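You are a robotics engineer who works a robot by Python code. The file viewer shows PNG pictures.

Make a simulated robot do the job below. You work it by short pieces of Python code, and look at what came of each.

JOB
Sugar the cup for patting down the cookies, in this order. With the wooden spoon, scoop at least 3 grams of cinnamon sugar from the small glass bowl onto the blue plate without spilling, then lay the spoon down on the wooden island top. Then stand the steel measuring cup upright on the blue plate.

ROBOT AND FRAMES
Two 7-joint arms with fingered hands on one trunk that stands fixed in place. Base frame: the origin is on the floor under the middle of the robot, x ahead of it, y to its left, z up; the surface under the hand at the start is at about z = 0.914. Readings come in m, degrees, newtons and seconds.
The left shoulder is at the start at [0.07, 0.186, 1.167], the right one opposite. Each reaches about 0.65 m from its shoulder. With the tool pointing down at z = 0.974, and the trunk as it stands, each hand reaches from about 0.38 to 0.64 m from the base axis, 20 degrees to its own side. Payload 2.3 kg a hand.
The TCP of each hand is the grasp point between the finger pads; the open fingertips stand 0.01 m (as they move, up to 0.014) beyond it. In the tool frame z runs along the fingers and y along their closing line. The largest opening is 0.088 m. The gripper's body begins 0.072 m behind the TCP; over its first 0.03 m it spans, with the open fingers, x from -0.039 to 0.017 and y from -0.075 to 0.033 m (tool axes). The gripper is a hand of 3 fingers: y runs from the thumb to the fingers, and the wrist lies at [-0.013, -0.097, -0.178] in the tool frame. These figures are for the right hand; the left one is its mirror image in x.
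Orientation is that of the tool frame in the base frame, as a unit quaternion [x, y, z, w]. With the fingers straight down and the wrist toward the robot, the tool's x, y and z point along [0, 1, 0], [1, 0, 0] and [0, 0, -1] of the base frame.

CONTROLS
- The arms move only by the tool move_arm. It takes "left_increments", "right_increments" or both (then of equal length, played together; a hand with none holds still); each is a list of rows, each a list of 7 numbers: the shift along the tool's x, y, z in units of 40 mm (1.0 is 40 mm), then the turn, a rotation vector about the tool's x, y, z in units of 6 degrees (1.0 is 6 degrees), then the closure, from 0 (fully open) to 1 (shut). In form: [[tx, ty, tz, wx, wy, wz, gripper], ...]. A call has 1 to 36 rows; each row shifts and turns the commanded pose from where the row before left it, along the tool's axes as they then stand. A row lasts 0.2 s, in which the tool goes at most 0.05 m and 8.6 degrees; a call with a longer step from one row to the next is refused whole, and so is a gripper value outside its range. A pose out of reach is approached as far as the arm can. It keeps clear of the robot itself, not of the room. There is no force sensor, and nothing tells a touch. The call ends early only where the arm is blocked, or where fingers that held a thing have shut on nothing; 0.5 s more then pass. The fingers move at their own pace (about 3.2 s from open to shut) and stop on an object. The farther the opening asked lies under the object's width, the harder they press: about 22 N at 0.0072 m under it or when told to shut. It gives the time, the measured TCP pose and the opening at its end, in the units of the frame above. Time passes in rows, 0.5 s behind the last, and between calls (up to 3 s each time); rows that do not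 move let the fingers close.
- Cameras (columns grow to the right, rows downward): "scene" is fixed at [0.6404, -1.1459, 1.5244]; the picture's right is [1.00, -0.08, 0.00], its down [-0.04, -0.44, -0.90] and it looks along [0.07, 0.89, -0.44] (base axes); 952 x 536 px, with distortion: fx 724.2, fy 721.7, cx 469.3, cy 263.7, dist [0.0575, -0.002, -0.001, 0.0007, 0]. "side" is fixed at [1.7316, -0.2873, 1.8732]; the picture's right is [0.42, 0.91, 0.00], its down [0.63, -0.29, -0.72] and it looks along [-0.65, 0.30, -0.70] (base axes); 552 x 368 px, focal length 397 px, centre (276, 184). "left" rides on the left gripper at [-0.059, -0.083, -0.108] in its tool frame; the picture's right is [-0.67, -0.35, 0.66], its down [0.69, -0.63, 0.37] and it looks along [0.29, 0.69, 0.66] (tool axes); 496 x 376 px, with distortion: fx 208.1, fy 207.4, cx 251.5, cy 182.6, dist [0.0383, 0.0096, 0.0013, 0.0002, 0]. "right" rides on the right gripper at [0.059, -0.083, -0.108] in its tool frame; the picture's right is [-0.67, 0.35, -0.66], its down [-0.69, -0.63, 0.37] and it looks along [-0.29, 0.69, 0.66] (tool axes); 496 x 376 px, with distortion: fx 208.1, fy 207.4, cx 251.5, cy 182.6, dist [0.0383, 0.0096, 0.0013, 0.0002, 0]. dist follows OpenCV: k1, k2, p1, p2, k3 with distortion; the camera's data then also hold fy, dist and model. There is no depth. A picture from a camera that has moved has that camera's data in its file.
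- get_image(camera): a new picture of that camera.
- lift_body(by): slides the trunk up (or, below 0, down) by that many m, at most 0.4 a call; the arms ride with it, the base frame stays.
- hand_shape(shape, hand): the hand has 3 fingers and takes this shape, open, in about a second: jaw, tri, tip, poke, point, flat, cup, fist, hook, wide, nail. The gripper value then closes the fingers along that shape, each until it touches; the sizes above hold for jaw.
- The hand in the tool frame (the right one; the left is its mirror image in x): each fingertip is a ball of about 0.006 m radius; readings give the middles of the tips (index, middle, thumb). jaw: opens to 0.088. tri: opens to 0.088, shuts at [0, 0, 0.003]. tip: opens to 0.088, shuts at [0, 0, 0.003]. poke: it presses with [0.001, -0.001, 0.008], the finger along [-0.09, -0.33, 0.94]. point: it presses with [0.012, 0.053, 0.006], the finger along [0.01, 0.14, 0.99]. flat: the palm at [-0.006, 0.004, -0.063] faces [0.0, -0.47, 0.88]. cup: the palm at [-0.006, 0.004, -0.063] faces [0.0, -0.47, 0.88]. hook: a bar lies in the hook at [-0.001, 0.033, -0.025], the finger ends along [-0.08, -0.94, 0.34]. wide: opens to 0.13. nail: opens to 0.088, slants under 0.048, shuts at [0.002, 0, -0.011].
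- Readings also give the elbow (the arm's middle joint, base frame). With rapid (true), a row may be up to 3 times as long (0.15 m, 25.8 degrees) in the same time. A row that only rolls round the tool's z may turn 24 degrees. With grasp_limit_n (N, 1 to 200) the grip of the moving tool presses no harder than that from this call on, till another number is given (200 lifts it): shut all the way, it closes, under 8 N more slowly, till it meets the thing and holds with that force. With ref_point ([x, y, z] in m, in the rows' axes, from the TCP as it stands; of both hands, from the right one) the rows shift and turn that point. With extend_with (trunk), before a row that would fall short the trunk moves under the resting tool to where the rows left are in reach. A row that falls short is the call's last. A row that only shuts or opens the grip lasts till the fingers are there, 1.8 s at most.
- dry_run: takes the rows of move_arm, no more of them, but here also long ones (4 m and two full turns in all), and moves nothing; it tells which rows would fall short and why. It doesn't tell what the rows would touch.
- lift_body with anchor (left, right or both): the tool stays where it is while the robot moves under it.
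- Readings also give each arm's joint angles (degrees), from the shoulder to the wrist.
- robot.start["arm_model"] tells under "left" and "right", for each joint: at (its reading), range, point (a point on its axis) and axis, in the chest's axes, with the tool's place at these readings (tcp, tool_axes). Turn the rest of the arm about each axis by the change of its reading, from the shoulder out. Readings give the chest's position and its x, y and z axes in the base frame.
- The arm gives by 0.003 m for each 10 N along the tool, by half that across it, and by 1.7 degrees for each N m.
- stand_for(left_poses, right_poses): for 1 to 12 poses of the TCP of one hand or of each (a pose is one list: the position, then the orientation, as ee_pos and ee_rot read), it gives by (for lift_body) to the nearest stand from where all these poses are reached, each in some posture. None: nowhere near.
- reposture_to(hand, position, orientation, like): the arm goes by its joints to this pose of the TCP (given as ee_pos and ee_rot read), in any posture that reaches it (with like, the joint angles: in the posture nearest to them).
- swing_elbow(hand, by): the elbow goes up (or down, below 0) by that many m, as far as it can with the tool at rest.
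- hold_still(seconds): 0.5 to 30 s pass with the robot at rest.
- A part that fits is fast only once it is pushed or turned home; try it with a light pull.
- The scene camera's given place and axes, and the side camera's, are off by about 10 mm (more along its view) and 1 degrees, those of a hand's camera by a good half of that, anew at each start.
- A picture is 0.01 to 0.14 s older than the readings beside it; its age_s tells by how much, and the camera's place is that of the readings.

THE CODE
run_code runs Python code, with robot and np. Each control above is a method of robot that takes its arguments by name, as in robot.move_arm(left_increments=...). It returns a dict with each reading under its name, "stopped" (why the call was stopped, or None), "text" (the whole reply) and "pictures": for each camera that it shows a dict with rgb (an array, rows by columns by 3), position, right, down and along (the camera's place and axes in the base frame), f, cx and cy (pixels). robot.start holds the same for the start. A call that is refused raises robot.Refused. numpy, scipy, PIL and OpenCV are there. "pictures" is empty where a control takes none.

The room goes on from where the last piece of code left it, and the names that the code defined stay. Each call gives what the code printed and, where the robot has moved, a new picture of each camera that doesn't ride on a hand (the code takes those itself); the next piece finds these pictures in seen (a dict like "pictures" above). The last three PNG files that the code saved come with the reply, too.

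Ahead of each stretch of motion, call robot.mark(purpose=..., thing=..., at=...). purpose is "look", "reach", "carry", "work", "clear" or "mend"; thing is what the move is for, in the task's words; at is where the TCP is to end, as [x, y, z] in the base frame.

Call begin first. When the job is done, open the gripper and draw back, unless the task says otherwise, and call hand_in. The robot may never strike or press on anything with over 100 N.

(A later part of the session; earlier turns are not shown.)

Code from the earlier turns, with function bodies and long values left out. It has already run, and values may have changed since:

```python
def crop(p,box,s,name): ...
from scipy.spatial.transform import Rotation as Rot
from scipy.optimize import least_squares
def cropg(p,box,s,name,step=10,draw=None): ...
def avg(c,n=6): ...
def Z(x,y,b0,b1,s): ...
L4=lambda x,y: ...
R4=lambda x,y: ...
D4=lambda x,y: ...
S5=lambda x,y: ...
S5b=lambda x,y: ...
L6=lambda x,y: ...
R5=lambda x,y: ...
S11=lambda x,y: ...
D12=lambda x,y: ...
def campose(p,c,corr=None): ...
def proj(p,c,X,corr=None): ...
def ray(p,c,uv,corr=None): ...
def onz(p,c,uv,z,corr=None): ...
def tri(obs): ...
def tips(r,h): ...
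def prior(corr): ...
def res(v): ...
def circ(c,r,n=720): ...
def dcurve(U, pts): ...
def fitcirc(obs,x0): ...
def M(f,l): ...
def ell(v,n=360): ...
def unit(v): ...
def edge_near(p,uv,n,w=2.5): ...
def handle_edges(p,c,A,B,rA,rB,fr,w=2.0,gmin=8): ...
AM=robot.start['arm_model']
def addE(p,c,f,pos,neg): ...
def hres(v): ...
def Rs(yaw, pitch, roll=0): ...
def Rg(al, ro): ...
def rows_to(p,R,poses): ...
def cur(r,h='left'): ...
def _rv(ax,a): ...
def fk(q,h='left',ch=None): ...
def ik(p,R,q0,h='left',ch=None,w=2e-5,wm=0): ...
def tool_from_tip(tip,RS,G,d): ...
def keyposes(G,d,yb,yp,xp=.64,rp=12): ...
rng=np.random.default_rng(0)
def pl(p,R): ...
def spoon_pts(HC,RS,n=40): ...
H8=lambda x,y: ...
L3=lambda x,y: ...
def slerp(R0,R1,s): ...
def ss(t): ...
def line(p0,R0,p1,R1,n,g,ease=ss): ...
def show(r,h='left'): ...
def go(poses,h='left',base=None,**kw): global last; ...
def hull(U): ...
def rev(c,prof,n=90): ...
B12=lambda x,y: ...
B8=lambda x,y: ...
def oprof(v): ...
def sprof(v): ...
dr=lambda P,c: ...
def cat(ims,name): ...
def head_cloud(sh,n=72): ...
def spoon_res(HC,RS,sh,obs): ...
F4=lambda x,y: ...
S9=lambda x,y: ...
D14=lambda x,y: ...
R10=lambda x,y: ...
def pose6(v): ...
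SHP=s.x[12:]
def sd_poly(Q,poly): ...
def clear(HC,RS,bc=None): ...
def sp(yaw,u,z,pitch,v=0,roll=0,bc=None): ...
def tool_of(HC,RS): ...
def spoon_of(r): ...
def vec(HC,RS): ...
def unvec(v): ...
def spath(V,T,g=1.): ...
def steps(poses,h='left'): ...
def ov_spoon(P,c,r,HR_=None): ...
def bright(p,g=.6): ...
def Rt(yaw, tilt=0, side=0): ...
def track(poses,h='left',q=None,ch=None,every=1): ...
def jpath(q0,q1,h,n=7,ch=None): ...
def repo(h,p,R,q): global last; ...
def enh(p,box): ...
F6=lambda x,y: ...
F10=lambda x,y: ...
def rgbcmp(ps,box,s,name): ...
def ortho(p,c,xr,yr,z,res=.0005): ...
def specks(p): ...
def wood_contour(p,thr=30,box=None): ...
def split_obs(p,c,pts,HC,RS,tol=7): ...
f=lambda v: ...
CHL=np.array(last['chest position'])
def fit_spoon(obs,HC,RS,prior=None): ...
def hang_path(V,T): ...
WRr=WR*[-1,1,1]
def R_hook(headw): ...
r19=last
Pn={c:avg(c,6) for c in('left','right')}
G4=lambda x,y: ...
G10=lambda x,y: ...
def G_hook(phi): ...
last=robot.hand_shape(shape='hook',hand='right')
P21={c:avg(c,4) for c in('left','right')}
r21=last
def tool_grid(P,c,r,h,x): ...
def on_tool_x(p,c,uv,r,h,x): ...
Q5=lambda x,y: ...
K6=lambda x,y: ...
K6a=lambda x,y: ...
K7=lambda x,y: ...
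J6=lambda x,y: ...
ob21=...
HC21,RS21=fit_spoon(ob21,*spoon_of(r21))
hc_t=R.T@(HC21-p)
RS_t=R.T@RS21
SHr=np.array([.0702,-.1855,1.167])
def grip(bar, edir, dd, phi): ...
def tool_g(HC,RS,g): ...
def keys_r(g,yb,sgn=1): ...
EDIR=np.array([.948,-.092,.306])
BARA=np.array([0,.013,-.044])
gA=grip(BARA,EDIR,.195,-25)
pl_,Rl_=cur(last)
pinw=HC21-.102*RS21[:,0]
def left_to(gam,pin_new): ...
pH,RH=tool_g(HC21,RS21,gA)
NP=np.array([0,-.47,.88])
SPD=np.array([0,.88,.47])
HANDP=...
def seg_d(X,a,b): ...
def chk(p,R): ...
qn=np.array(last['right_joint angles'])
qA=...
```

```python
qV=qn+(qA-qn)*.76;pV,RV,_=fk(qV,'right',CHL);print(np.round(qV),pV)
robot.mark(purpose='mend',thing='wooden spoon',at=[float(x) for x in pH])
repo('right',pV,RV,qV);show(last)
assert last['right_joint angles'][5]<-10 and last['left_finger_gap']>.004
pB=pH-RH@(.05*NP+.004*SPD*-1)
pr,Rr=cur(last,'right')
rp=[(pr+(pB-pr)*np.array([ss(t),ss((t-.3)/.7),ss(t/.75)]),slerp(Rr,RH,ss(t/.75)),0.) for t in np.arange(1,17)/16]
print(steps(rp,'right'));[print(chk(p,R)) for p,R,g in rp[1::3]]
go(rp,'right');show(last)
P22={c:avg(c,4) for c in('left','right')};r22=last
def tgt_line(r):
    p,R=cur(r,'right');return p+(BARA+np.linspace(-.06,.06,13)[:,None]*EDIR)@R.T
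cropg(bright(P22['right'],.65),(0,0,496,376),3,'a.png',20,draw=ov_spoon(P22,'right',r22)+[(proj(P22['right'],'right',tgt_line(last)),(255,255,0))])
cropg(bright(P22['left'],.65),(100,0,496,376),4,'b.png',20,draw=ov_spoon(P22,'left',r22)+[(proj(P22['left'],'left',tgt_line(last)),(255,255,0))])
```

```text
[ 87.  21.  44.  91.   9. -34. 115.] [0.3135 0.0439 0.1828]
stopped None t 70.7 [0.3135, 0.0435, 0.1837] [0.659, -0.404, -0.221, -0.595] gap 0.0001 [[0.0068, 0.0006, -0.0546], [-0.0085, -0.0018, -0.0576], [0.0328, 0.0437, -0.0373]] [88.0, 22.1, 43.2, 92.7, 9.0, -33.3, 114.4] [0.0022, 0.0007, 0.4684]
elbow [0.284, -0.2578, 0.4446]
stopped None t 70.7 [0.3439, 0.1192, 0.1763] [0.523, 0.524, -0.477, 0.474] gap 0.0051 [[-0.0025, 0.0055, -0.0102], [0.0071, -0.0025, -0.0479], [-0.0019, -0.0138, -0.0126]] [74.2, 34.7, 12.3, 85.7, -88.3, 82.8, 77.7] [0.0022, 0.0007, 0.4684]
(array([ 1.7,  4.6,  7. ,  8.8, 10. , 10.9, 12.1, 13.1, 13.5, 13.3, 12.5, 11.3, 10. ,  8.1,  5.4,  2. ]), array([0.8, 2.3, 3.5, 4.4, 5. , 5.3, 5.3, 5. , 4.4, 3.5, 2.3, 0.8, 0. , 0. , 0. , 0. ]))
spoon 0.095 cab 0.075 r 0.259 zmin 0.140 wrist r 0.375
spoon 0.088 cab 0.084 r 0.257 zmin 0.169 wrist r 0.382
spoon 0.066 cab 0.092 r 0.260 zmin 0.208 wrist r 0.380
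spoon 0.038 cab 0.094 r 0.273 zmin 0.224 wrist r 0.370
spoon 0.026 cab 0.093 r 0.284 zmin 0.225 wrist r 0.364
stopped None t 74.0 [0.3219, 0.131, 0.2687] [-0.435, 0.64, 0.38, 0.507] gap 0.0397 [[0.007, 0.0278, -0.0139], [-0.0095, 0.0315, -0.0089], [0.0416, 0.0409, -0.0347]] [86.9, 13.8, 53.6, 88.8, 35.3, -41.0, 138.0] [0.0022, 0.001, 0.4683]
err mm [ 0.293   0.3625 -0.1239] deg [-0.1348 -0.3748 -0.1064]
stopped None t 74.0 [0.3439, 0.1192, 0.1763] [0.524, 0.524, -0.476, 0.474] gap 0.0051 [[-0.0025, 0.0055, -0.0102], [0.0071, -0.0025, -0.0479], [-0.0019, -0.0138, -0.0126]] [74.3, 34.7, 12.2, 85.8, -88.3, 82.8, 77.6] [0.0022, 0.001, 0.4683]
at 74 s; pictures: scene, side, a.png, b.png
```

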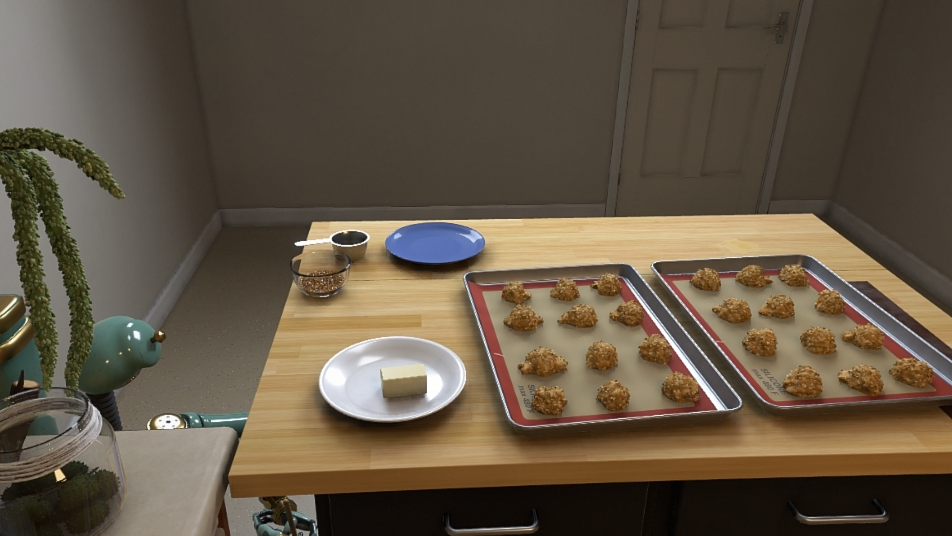

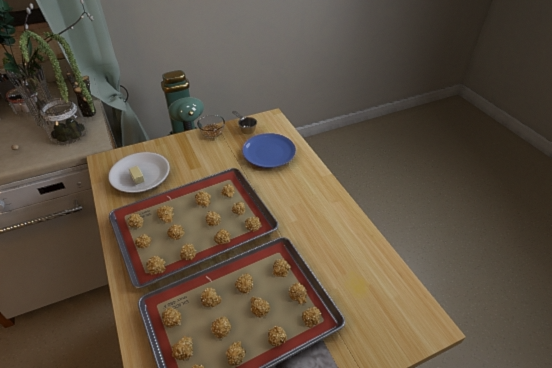

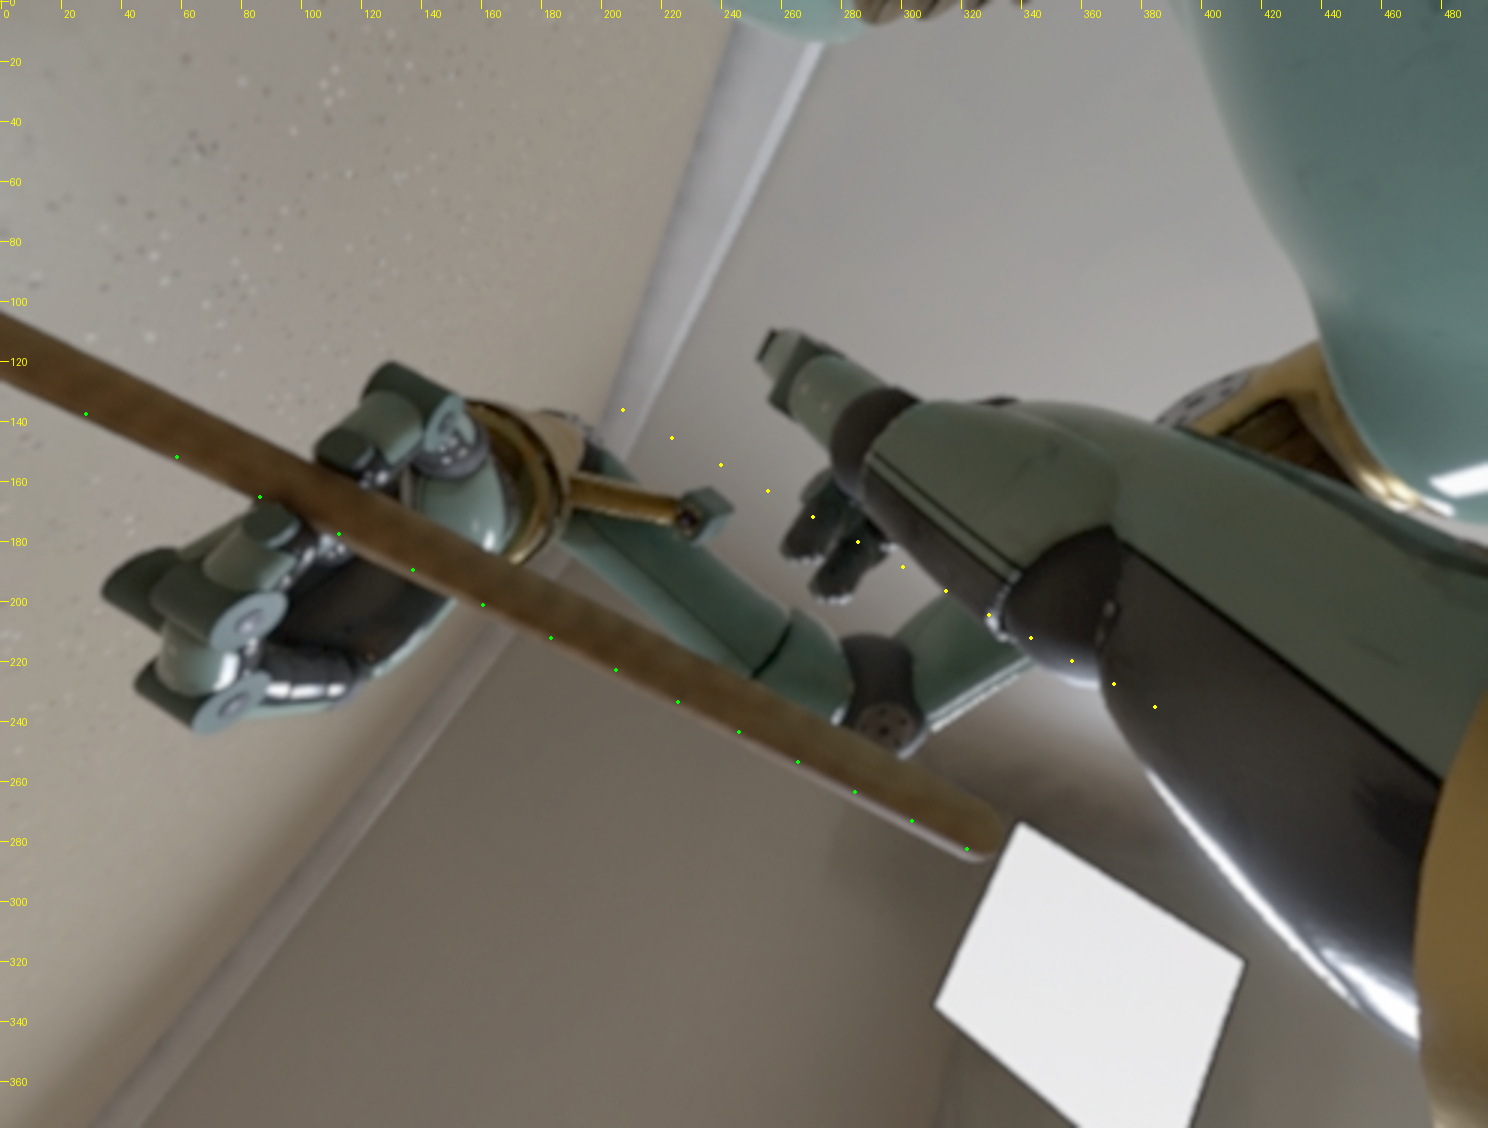

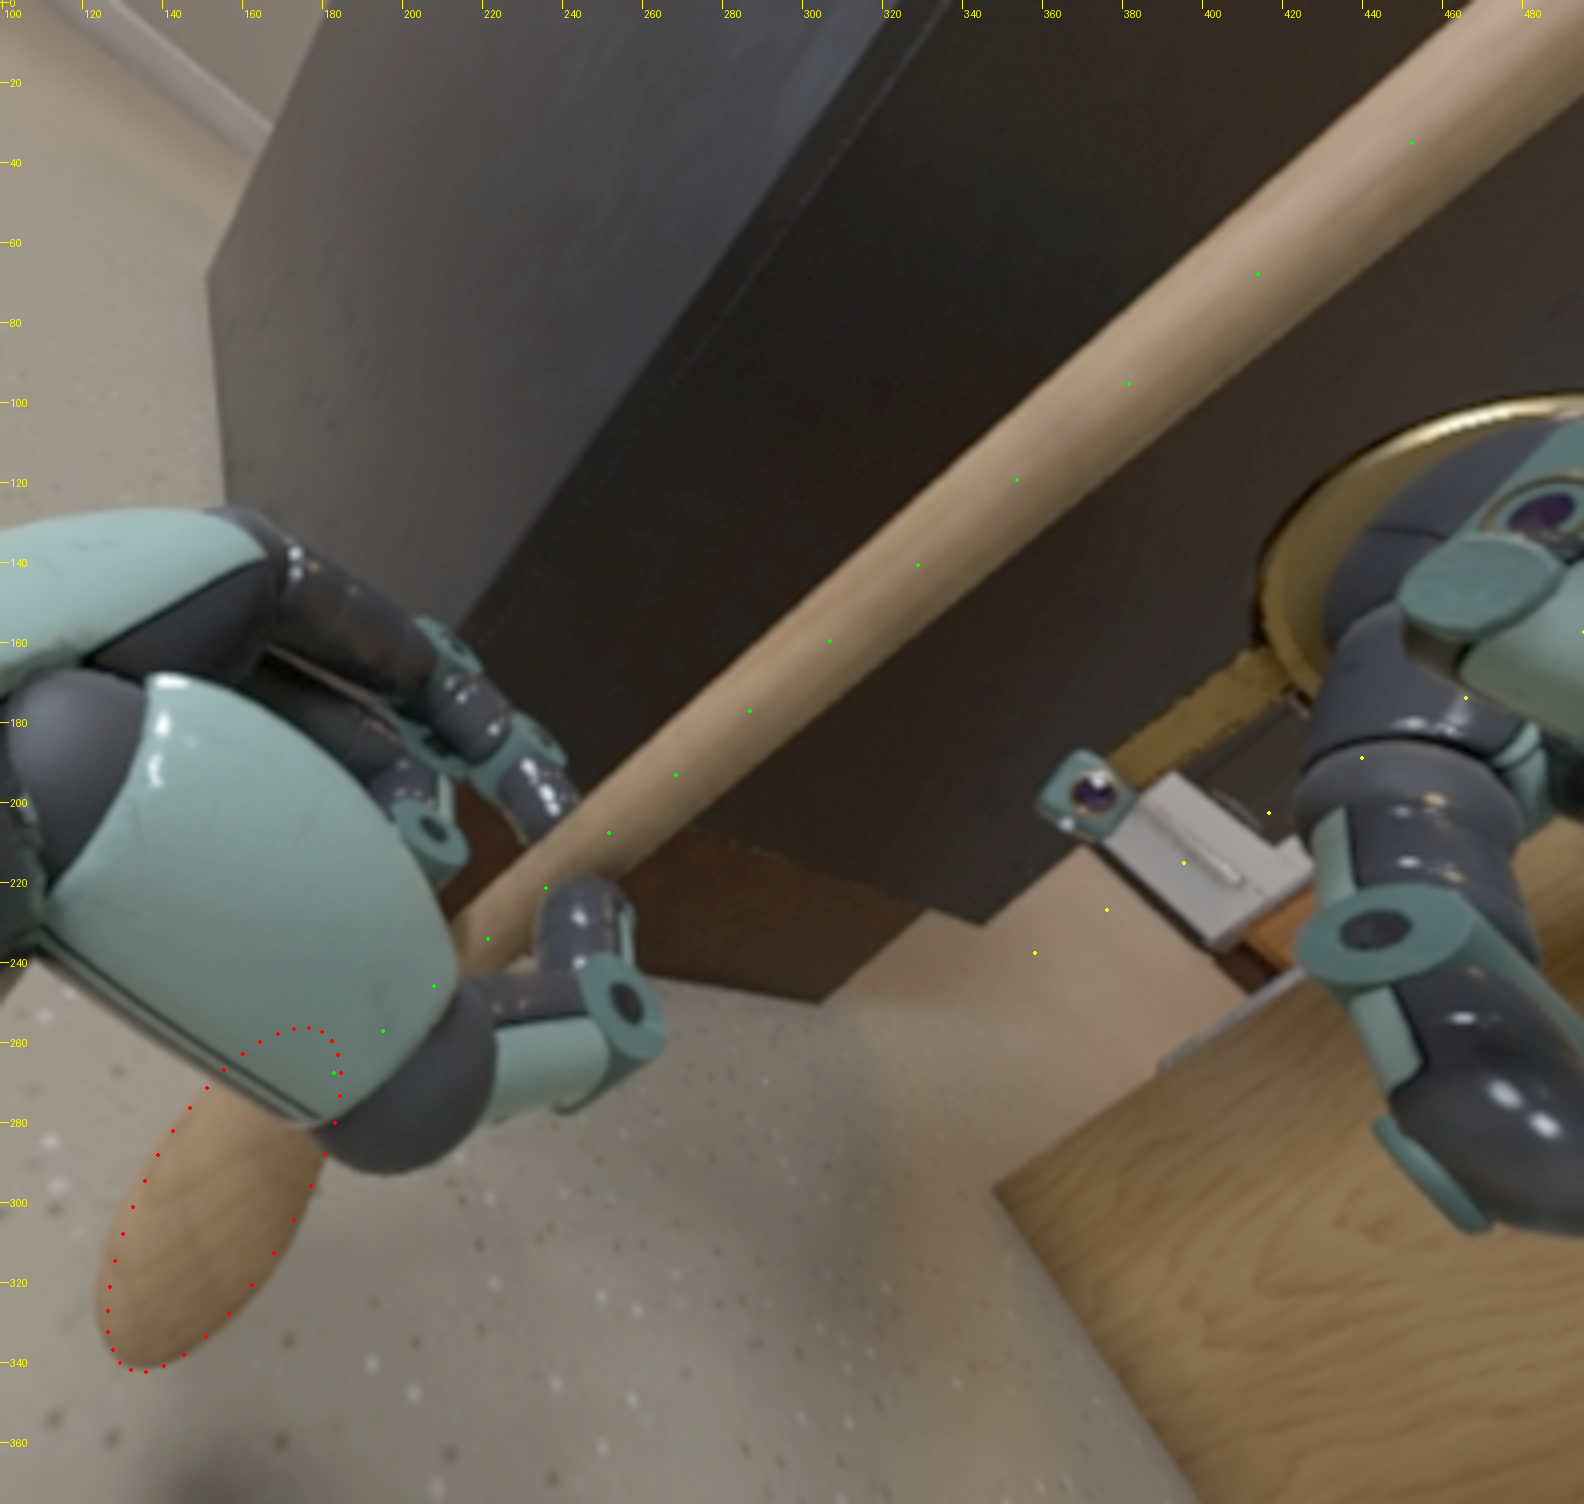

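```python
def moved_cam(p,r,h,v):
    pp_,_=cur(r,h);dR=Rot.from_rotvec(v[3:]).as_matrix();q=dict(p)
    q['position']=pp_+v[:3]+dR@(np.array(p['position'])-pp_)
    for k in('right','down','along'): q[k]=dR@np.array(p[k])
    return q
obL=[('handle',P22['left'],'left',ob21[3][3]),('head',P22['left'],'left',ob21[4][3])]
hR=M(L3,[(5,314),(100,361),(200,409),(290,451),(580,587),(650,620),(930,765),(5,382),(100,425),(200,470),(500,606),(600,654),(700,706),(800,762),(900,820)])
def f(v):
    q=moved_cam(P22['right'],r22,'right',v[:6]);HC=HC21+v[6:9];RS=RS21@Rot.from_rotvec(v[9:]).as_matrix()
    pr,Rr=cur(r22,'right');dR=Rot.from_rotvec(v[3:6]).as_matrix();th_=pr+v[:3]+dR@Rr@np.array(r22['right_fingertips'][2])
    return np.r_[spoon_res(HC,RS,SHP,obL+[('handle',q,'right',hR),('end',q,'right',M(L3,[(990,836)]))]),
      (proj(q,'right',campose(P22['left'],'left')[0])[0]-L3(688,520))/2,(proj(P22['left'],'left',campose(q,'right')[0])[0]-G4(1093,792))/3,
      (proj(P22['left'],'left',th_)[0]-G4(1535,1135))/5,v[:3]/.004,v[3:6]/.012,(HC-.102*RS[:,0]-pinw)/.002,v[9:]/.05]
s=least_squares(f,np.zeros(12),x_scale=([.001]*3+[.01]*3)*2);v=s.x;print(v[:3]*1e3,np.degrees(v[3:6]),v[6:9]*1e3,np.degrees(v[9:]),np.sqrt(np.mean(s.fun**2)),s.fun[-18:-12])
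HC22=HC21+v[6:9];RS22=RS21@Rot.from_rotvec(v[9:]).as_matrix();pr,Rr=cur(r22,'right');dR22=Rot.from_rotvec(v[3:6]).as_matrix();dp22=v[:3].copy()
hcr=(dR22@Rr).T@(HC22-pr-dp22);RSr=(dR22@Rr).T@RS22
def palm(X): X=np.atleast_2d(X)-[0,.004,-.063];return np.c_[X[:,0],X@SPD,X@NP]
print(palm(hcr-np.array([.16,.195,.215,.2575])[:,None]*RSr[:,0]),RSr[:,0]);print(palm(BARA))
q=moved_cam(P22['right'],r22,'right',v[:6])
for nm,a,b in[('thumb mcp',(885,440),(1408,800)),('thumb ip',(812,378),(1450,965))]:
    X,e=tri([(q,'right',L3(*a)),(P22['left'],'left',G4(*b))]);print(nm,palm((dR22@Rr).T@(X-pr-dp22)),e)
```

```text
[0.6477 5.692  1.5094] [-0.9415 -0.2597 -0.3368] [-2.6677  2.7142  4.9612] [ 0.2775 -0.8797  0.9995] 1.2655874099049782 [-0.7478 -1.958   0.063  -1.1073 -3.3074 -1.205 ]
[[ 0.0306  0.019   0.0675]
 [-0.0025  0.0172  0.0565]
 [-0.0215  0.0161  0.0502]
 [-0.0617  0.0138  0.0368]] [ 0.9473 -0.1017  0.3037]
[[0.     0.0169 0.0125]]
thumb mcp [[ 0.0259 -0.0001  0.0003]] [ 0.8236  2.7974 -0.3414  3.1483]
thumb ip [[0.036  0.0261 0.0025]] [ 1.7314  1.8518 -0.8335  1.5494]
at 74 s; pictures: none, as the robot has not moved
```

```python
pr,Rr=cur(last,'right');pC=pr+Rr@(.0435*NP+.001*SPD)
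robot.mark(purpose='mend',thing='wooden spoon',at=[float(x) for x in pC])
go(line(pr,Rr,pC,Rr,7,0.),'right');show(last)
P23={c:avg(c,4) for c in('left','right')};r23=last
cropg(bright(P23['right'],.6),(100,60,440,300),4,'a.png',20,draw=[(proj(P23['right'],'right',tgt_line(last)),(255,255,0))])
cropg(bright(P23['left'],.65),(100,0,496,376),4,'b.png',20,draw=ov_spoon(P23,'left',r23))
```

```text
stopped None t 75.7 [0.3517, 0.1596, 0.2597] [-0.435, 0.64, 0.38, 0.506] gap 0.0397 [[0.007, 0.0278, -0.0139], [-0.0095, 0.0315, -0.0089], [0.0416, 0.0409, -0.0347]] [84.1, 3.4, 52.5, 70.0, 35.0, -48.7, 144.4] [0.0023, 0.0011, 0.4683]
err mm [-0.9606 -0.8166 -0.4675] deg [-0.0499  0.0734  0.0436]
stopped None t 75.7 [0.3439, 0.1192, 0.1763] [0.524, 0.524, -0.476, 0.474] gap 0.0051 [[-0.0025, 0.0055, -0.0102], [0.0071, -0.0025, -0.0479], [-0.0019, -0.0138, -0.0126]] [74.3, 34.8, 12.2, 85.9, -88.3, 82.7, 77.6] [0.0023, 0.0011, 0.4683]
at 76 s; pictures: scene, side, a.png, b.png
```

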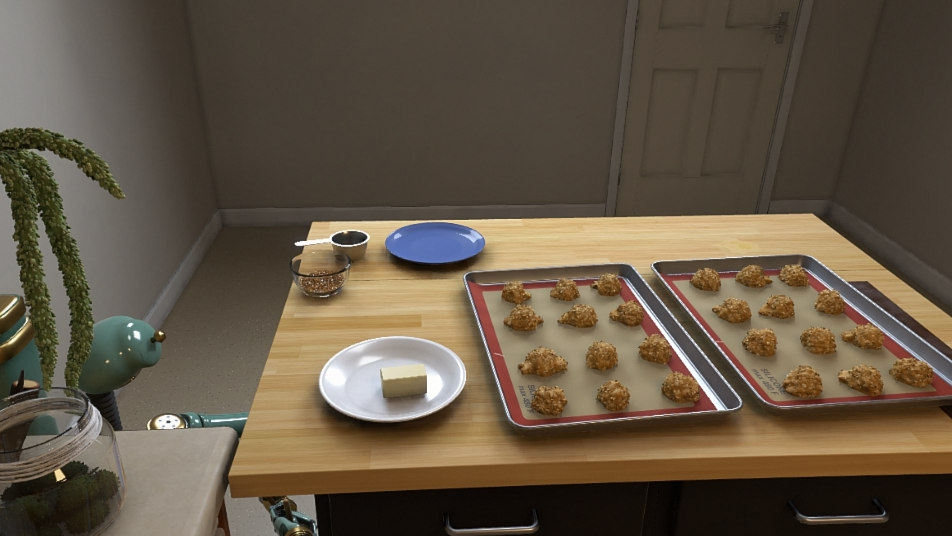

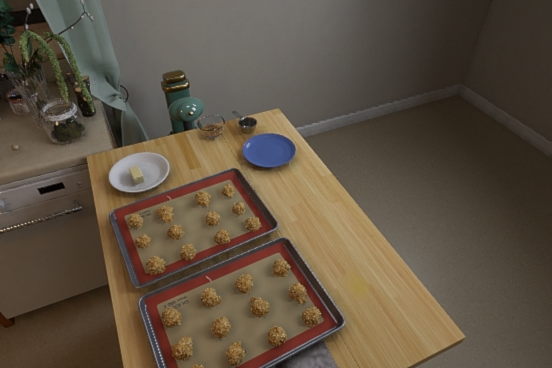

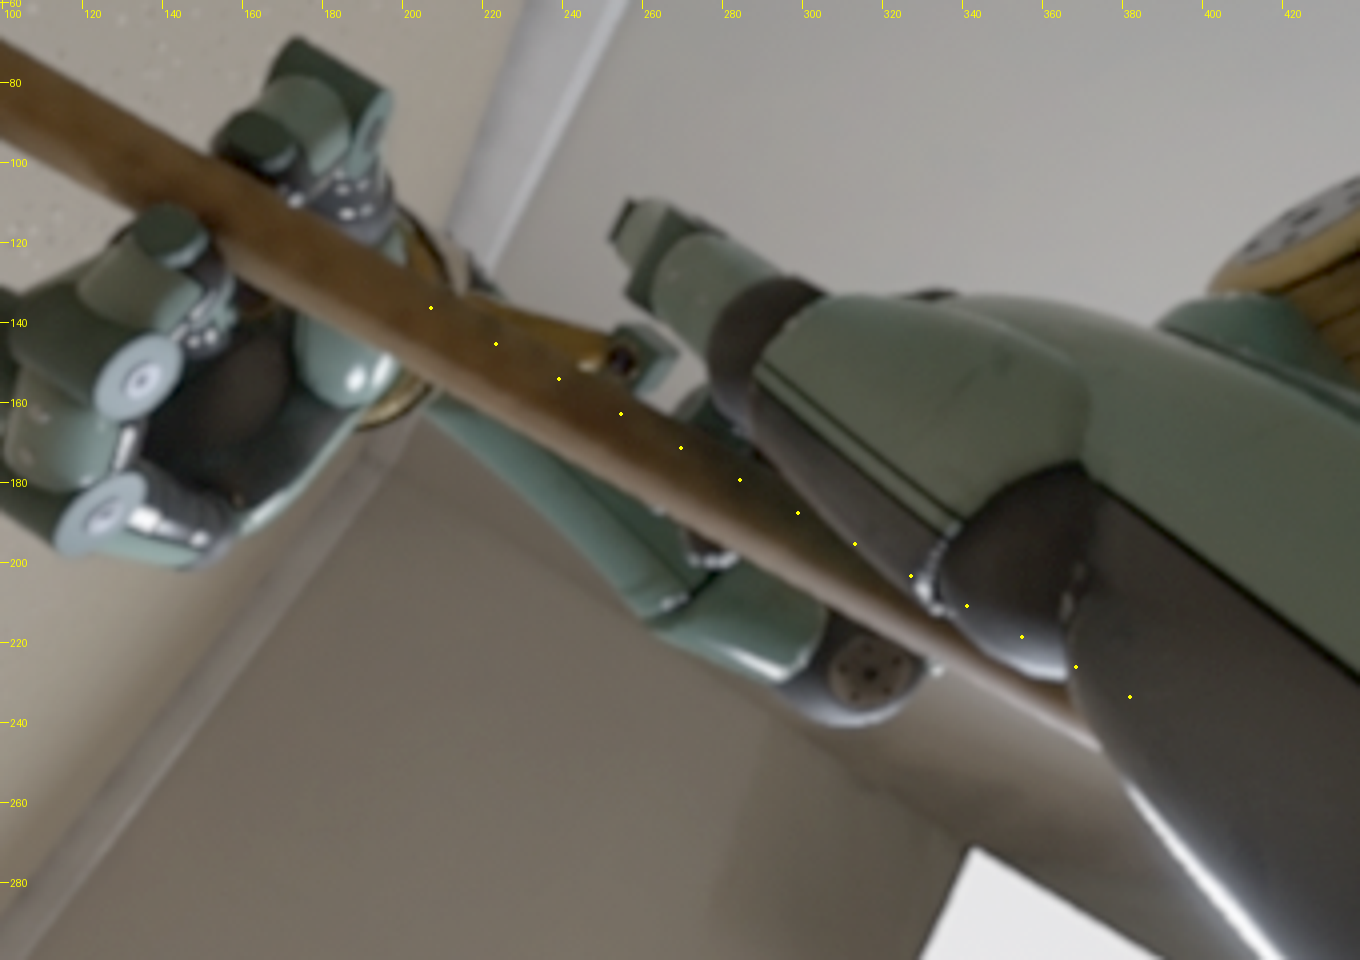

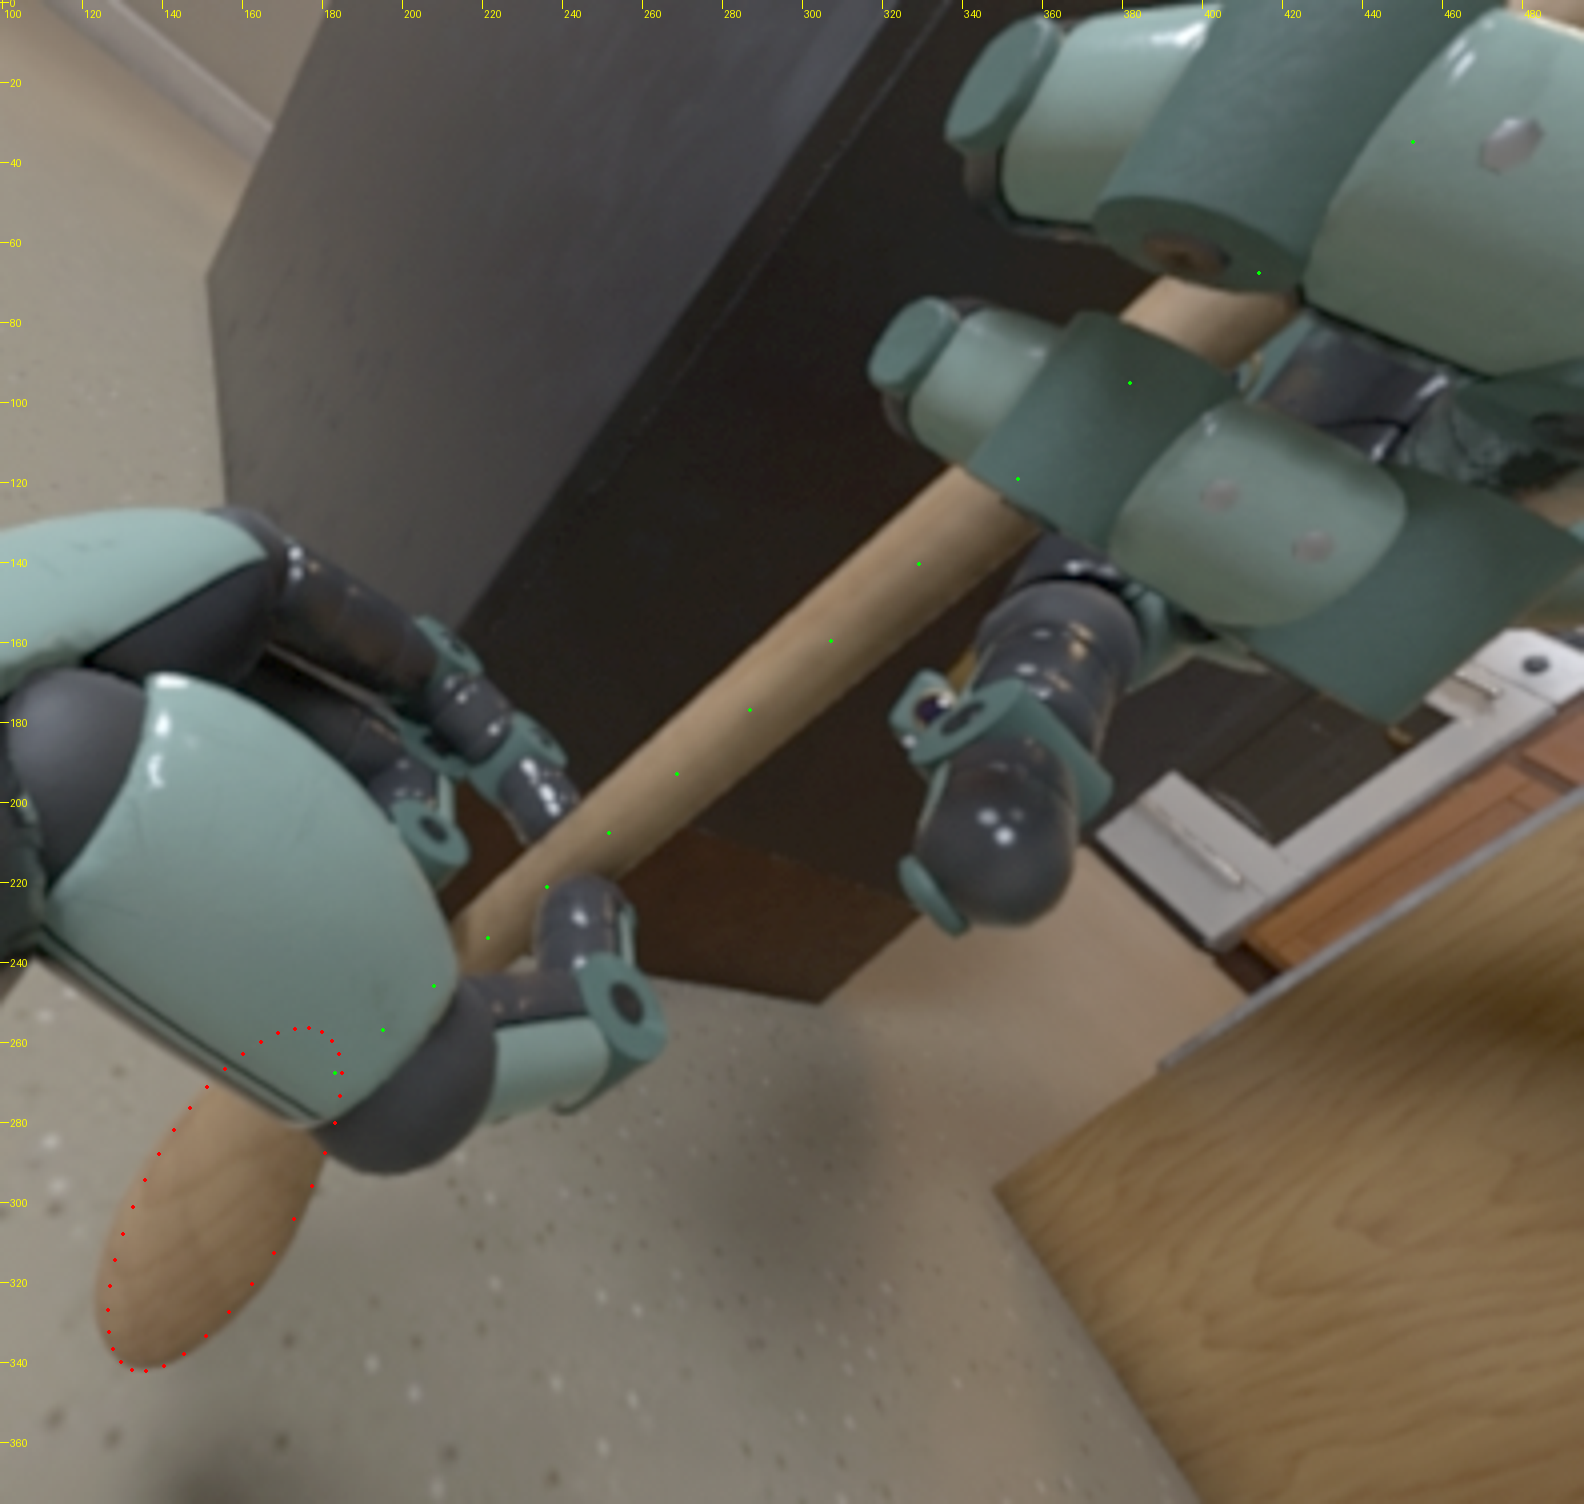

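```python
pr,Rr=cur(last,'right');pC=pr+Rr@(.003*NP)
go(line(pr,Rr,pC,Rr,8,.55),'right',grasp_limit_n=20);show(last)
P24={c:avg(c,4) for c in('left','right')};r24=last;print(palm(np.array(last['right_fingertips'])))
cropg(bright(P24['right'],.6),(100,60,440,300),4,'a.png',20,draw=[(proj(P24['right'],'right',tgt_line(last)),(255,255,0))])
cropg(bright(P24['left'],.65),(100,0,496,376),4,'b.png',20,draw=ov_spoon(P24,'left',r24))
```

```text
stopped None t 78.6 [0.3544, 0.1622, 0.258] [-0.435, 0.64, 0.38, 0.506] gap 0.0176 [[0.006, 0.0095, -0.0298], [-0.0088, 0.0105, -0.0259], [0.0416, 0.0409, -0.0347]] [83.8, 2.5, 52.4, 68.2, 34.9, -49.4, 145.0] [0.0023, 0.0011, 0.4683]
err mm [ 0.534   0.6204 -1.1107] deg [0. 0. 0.]
stopped None t 78.6 [0.3439, 0.1192, 0.1763] [0.524, 0.524, -0.476, 0.474] gap 0.0051 [[-0.0025, 0.0055, -0.0102], [0.0071, -0.0025, -0.0479], [-0.0019, -0.0138, -0.0126]] [74.3, 34.7, 12.2, 85.8, -88.3, 82.7, 77.6] [0.0023, 0.0011, 0.4683]
[[ 0.006   0.0204  0.0266]
 [-0.0088  0.0232  0.0296]
 [ 0.0416  0.0458  0.0076]]
at 79 s; pictures: scene, side, a.png, b.png
```

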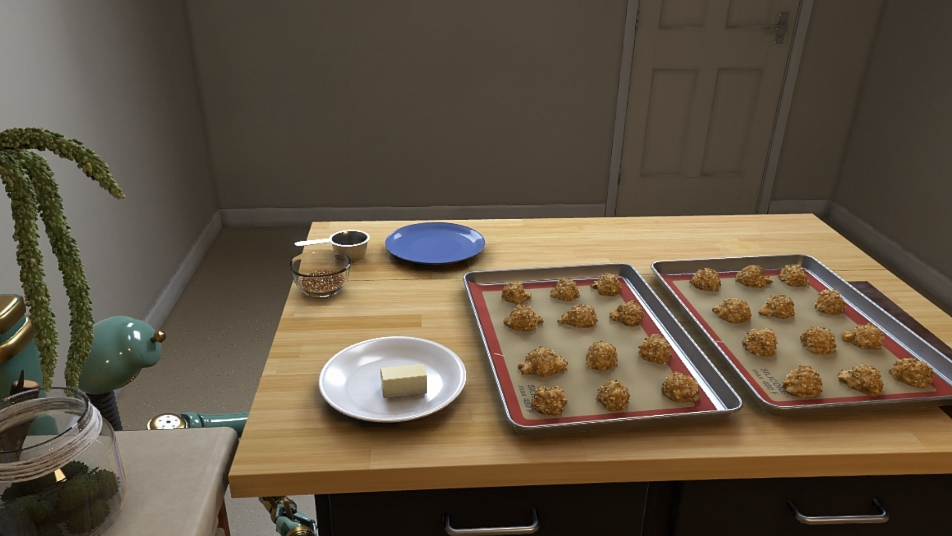

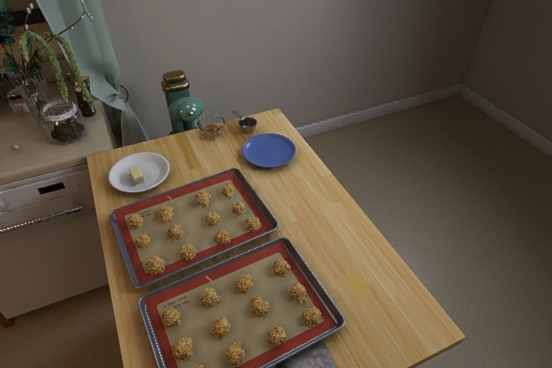

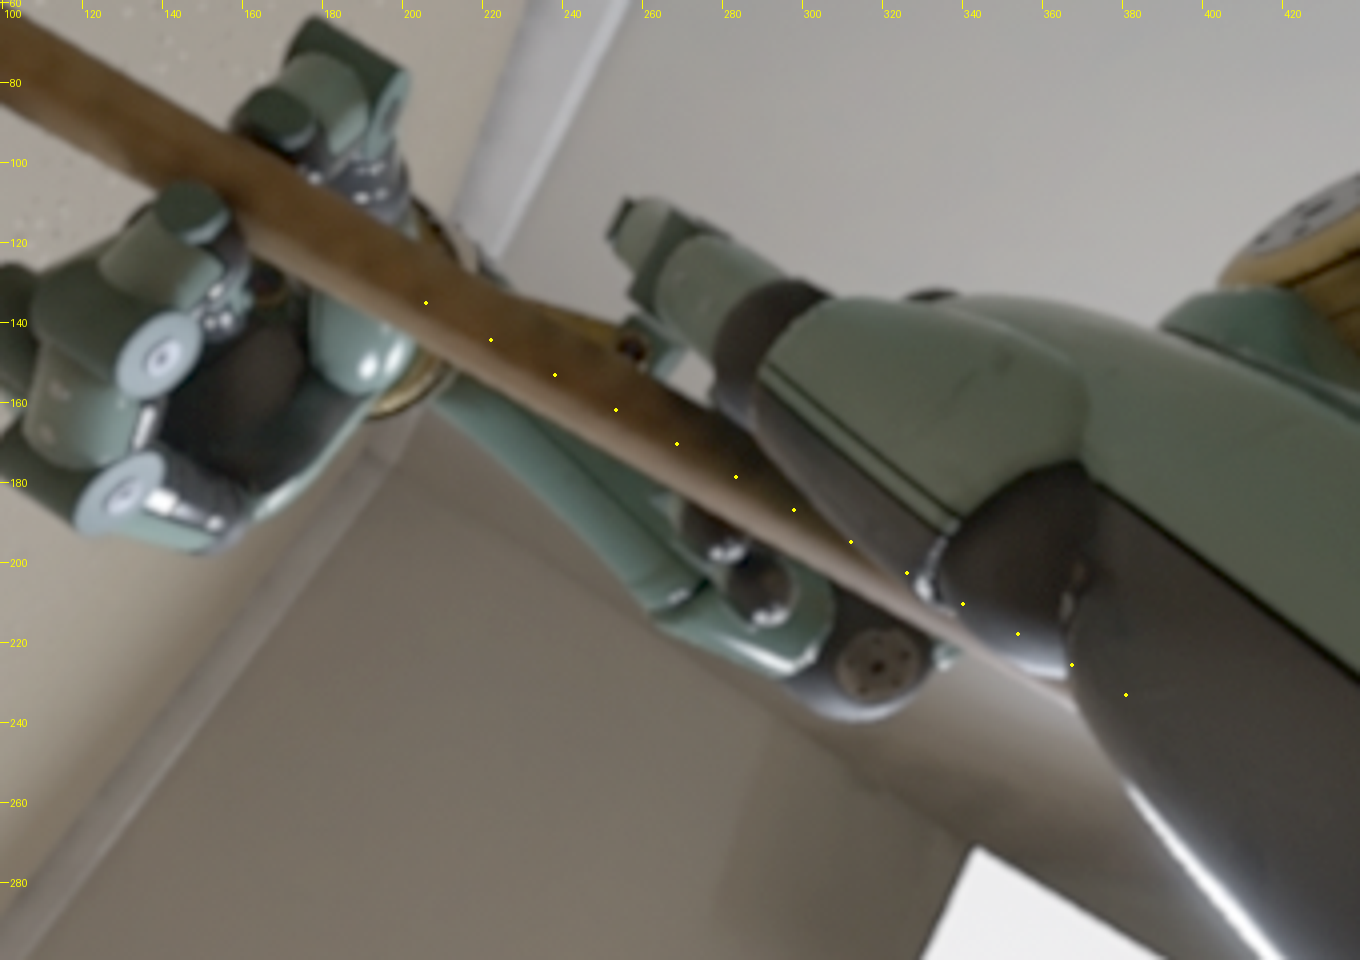

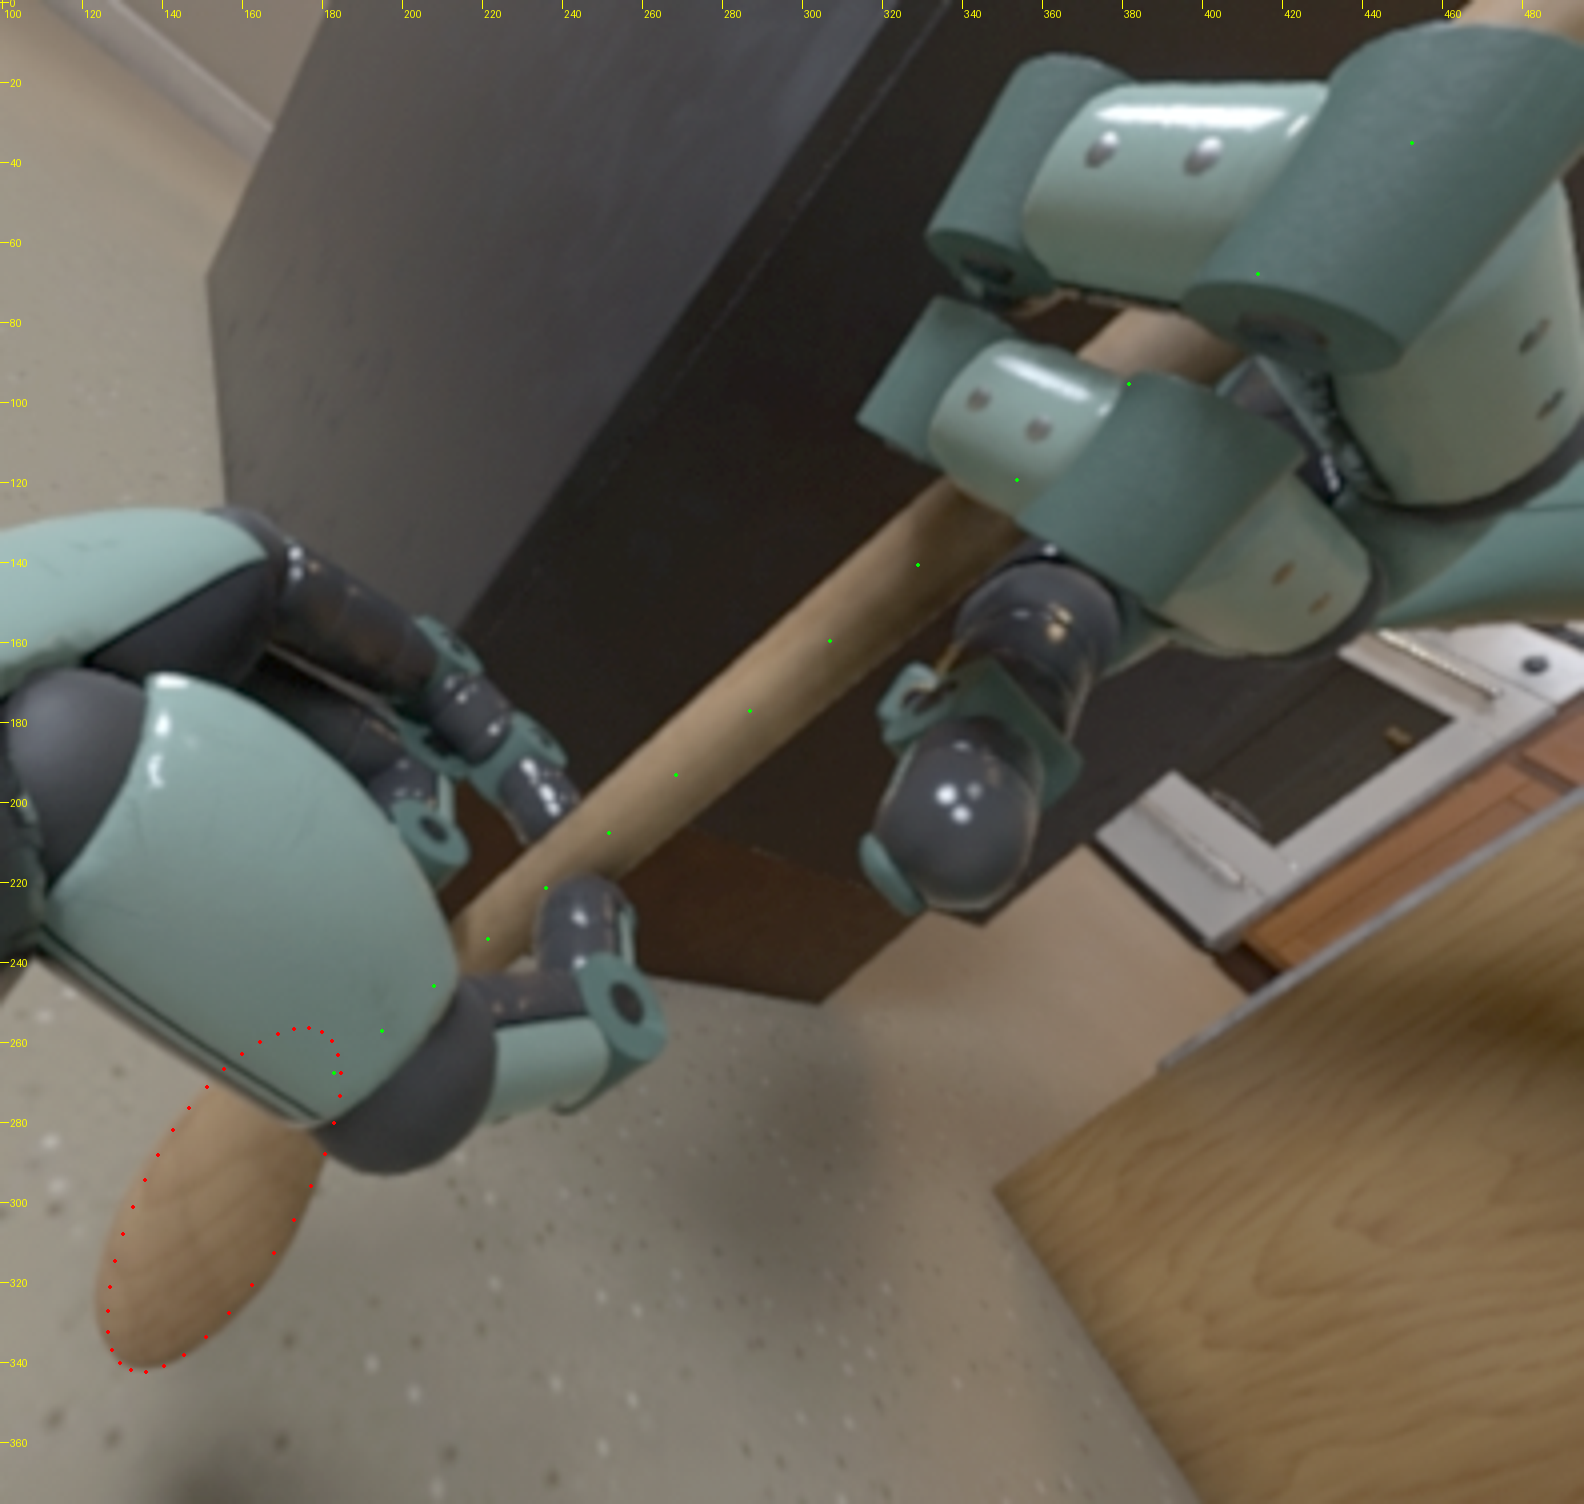

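```python
A4=lambda x,y:Z(x,y,100,60,4)
def relfit(P,r,hRpts,lensL,thumb,extra=None):
    pr,Rr=cur(r,'right')
    def f(v):
        q=moved_cam(P['right'],r,'right',v[:6]);HC=HC21+v[6:9];RS=RS21@Rot.from_rotvec(v[9:]).as_matrix()
        dR=Rot.from_rotvec(v[3:6]).as_matrix();th_=pr+v[:3]+dR@Rr@np.array(r['right_fingertips'][2])
        return np.r_[spoon_res(HC,RS,SHP,obL+[('handle',q,'right',hRpts)]),(proj(q,'right',campose(P['left'],'left')[0])[0]-lensL)/2,
          (proj(P['left'],'left',campose(q,'right')[0])[0]-extra)/3,(proj(P['left'],'left',th_)[0]-thumb)/4,(v[:3]-dp22)/.003,(v[3:6])/.012,(HC-.102*RS[:,0]-pinw)/.002,v[9:]/.05]
    s=least_squares(f,np.zeros(12),x_scale=([.001]*3+[.01]*3)*2);v=s.x;print(v[:3]*1e3,np.degrees(v[3:6]),v[6:9]*1e3,np.sqrt(np.mean(s.fun**2)))
    R2=Rot.from_rotvec(v[3:6]).as_matrix()@Rr;p2=pr+v[:3]
    hc=R2.T@(HC21+v[6:9]-p2);RS=R2.T@RS21@Rot.from_rotvec(v[9:]).as_matrix();print(palm(hc-np.array([.16,.185,.2,.215])[:,None]*RS[:,0]))
    return p2,R2,hc,RS
p23,R23,_,_=relfit(P23,r23,M(A4,[(10,43),(100,93),(200,148),(500,315),(660,412),(10,135),(100,186),(340,327),(460,397),(560,457),(780,583),(1000,703)]),A4(621,362),G4(997,848),G4(932,710))
p24,R24,hc24,RS24=relfit(P24,r24,M(A4,[(10,13),(100,62),(200,117),(500,285),(670,390),(10,107),(100,158),(340,298),(480,381),(580,441),(800,567),(1000,675)]),A4(632,349),G4(953,830),G4(920,702))
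def onx(p,c,uv,p2,R2,x):
    t,D=ray(p,c,uv);t=R2.T@(t-p2);D=D@R2;return t+D*((x-t[0])/D[:,0])[:,None]
print('cam left in right tool',R24.T@(campose(P24['left'],'left')[0]-p24),palm(R24.T@(campose(P24['left'],'left')[0]-p24)))
def grid_pts(p2,R2,x): return p2+np.array([np.array([x,.004,-.063])+s_*SPD+n_*NP for s_ in np.arange(0,.051,.01) for n_ in np.arange(-.02,.041,.01)])@R2.T
for x in(-.003,-.0015,0): print(x,'open DIP,PIP',palm(onx(P23['left'],'left',M(G4,[(1187,255),(1560,428)]),p23,R23,x))[:,1:].ravel(),'half',palm(onx(P24['left'],'left',M(G4,[(990,268),(1283,337)]),p24,R24,x))[:,1:].ravel())
# the left hand's own palm and knuckle, seen by the right camera from above (mirror image of the right hand)
print('left idx MCP,PIP,DIP',palm(on_tool_x(P21['right'],'right',M(J6,[(815,550),(992,545),(1043,658)]),r21,'left',-.011)))
pl_,Rl_=cur(r19)
X,e=tri([(P21['right'],'right',J6(815,552)),(Pn['right'],'right',G10(345,85))]);print('idx MCP',Rl_.T@(X-pl_),palm(Rl_.T@(X-pl_)),e)
X,e=tri([(P21['right'],'right',J6(992,545)),(Pn['right'],'right',G10(700,367))]);print('idx PIP',Rl_.T@(X-pl_),palm(Rl_.T@(X-pl_)),e)
X,e=tri([(P21['right'],'right',J6(1043,658)),(Pn['right'],'right',G10(730,555))]);print('idx DIP',Rl_.T@(X-pl_),palm(Rl_.T@(X-pl_)),e)
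print('palm edge',palm(on_tool_x(Pn['right'],'right',M(G10,[(110,306),(220,302),(300,288)]),r19,'left',.017)))
```

```text
[0.7443 5.3303 2.0535] [-0.0568 -0.9881  0.5148] [-1.1124  1.129   0.8644] 1.0252933828108104
[[ 0.0343  0.015   0.026 ]
 [ 0.0105  0.0135  0.0186]
 [-0.0038  0.0127  0.0141]
 [-0.0181  0.0118  0.0097]]
[0.7423 5.287  2.1803] [-0.1629 -0.688   0.4033] [-1.0378  1.0773  0.7879] 0.9872743323355516
[[ 0.0337  0.0145  0.0222]
 [ 0.0099  0.0131  0.0147]
 [-0.0044  0.0122  0.0102]
 [-0.0186  0.0114  0.0057]]
cam left in right tool [0.0173 0.1024 0.0184] [[0.0173 0.1249 0.0254]]
-0.003 open DIP,PIP [ 0.0518  0.0217  0.0481 -0.0039] half [0.0317 0.0294 0.0465 0.0086]
-0.0015 open DIP,PIP [ 0.0571  0.0223  0.0537 -0.0015] half [0.0386 0.0291 0.0523 0.0098]
0 open DIP,PIP [0.0624 0.0228 0.0592 0.0009] half [0.0455 0.0288 0.0581 0.0111]
left idx MCP,PIP,DIP [[-0.011   0.0156 -0.0143]
 [-0.011   0.042   0.0156]
 [-0.011   0.0375  0.0383]]
idx MCP [-0.0139  0.0233 -0.0644] [[-0.0139  0.0164 -0.0103]] [ 0.1911 -0.3342 -0.337   0.2614]
idx PIP [-0.011   0.0337 -0.0296] [[-0.011   0.0418  0.0154]] [-0.0327  0.055   0.0697 -0.0461]
idx DIP [-0.0086  0.02   -0.0138] [[-0.0086  0.0372  0.0358]] [ 0.0053 -0.0091 -0.0128  0.0096]
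palm edge [[ 0.017  -0.0147 -0.0034]
 [ 0.017  -0.0039 -0.0044]
 [ 0.017   0.0047 -0.0064]]
at 79 s; pictures: none, as the robot has not moved
```

```python
pr,Rr=cur(last,'right');pC=pr+Rr@(.0025*NP-.005*SPD)
go(line(pr,Rr,pC,Rr,3,.55)+[(pC,Rr,1.)]*3,'right',grasp_limit_n=20);show(last)
P25={c:avg(c,4) for c in('left','right')};r25=last;print(palm(np.array(last['right_fingertips'])))
cropg(bright(P25['right'],.6),(100,40,440,280),4,'a.png',20,draw=[(proj(P25['right'],'right',tgt_line(last)),(255,255,0))])
cropg(bright(P25['left'],.65),(100,0,496,376),4,'b.png',20,draw=ov_spoon(P25,'left',r25))
```

```text
stopped None t 81.2 [0.3612, 0.1601, 0.2588] [-0.437, 0.64, 0.379, 0.506] gap 0.0001 [[0.0061, 0.0019, -0.0473], [-0.0075, 0.0029, -0.0478], [0.0338, 0.0441, -0.0359]] [83.6, 2.1, 51.9, 66.1, 34.6, -51.0, 145.8] [0.0023, 0.0011, 0.4683]
err mm [ 1.5956 -0.1086  1.0279] deg [-0.0426  0.137  -0.2047]
stopped None t 81.2 [0.3439, 0.1192, 0.1764] [0.524, 0.524, -0.476, 0.474] gap 0.0051 [[-0.0025, 0.0063, -0.0099], [0.0071, -0.0025, -0.0479], [-0.0019, -0.0138, -0.0126]] [74.3, 34.8, 12.2, 85.9, -88.3, 82.7, 77.6] [0.0023, 0.0011, 0.4683]
[[ 0.0061  0.0055  0.0148]
 [-0.0075  0.0062  0.0139]
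 [ 0.0338  0.048   0.005 ]]
at 81 s; pictures: scene, side, a.png, b.png
```

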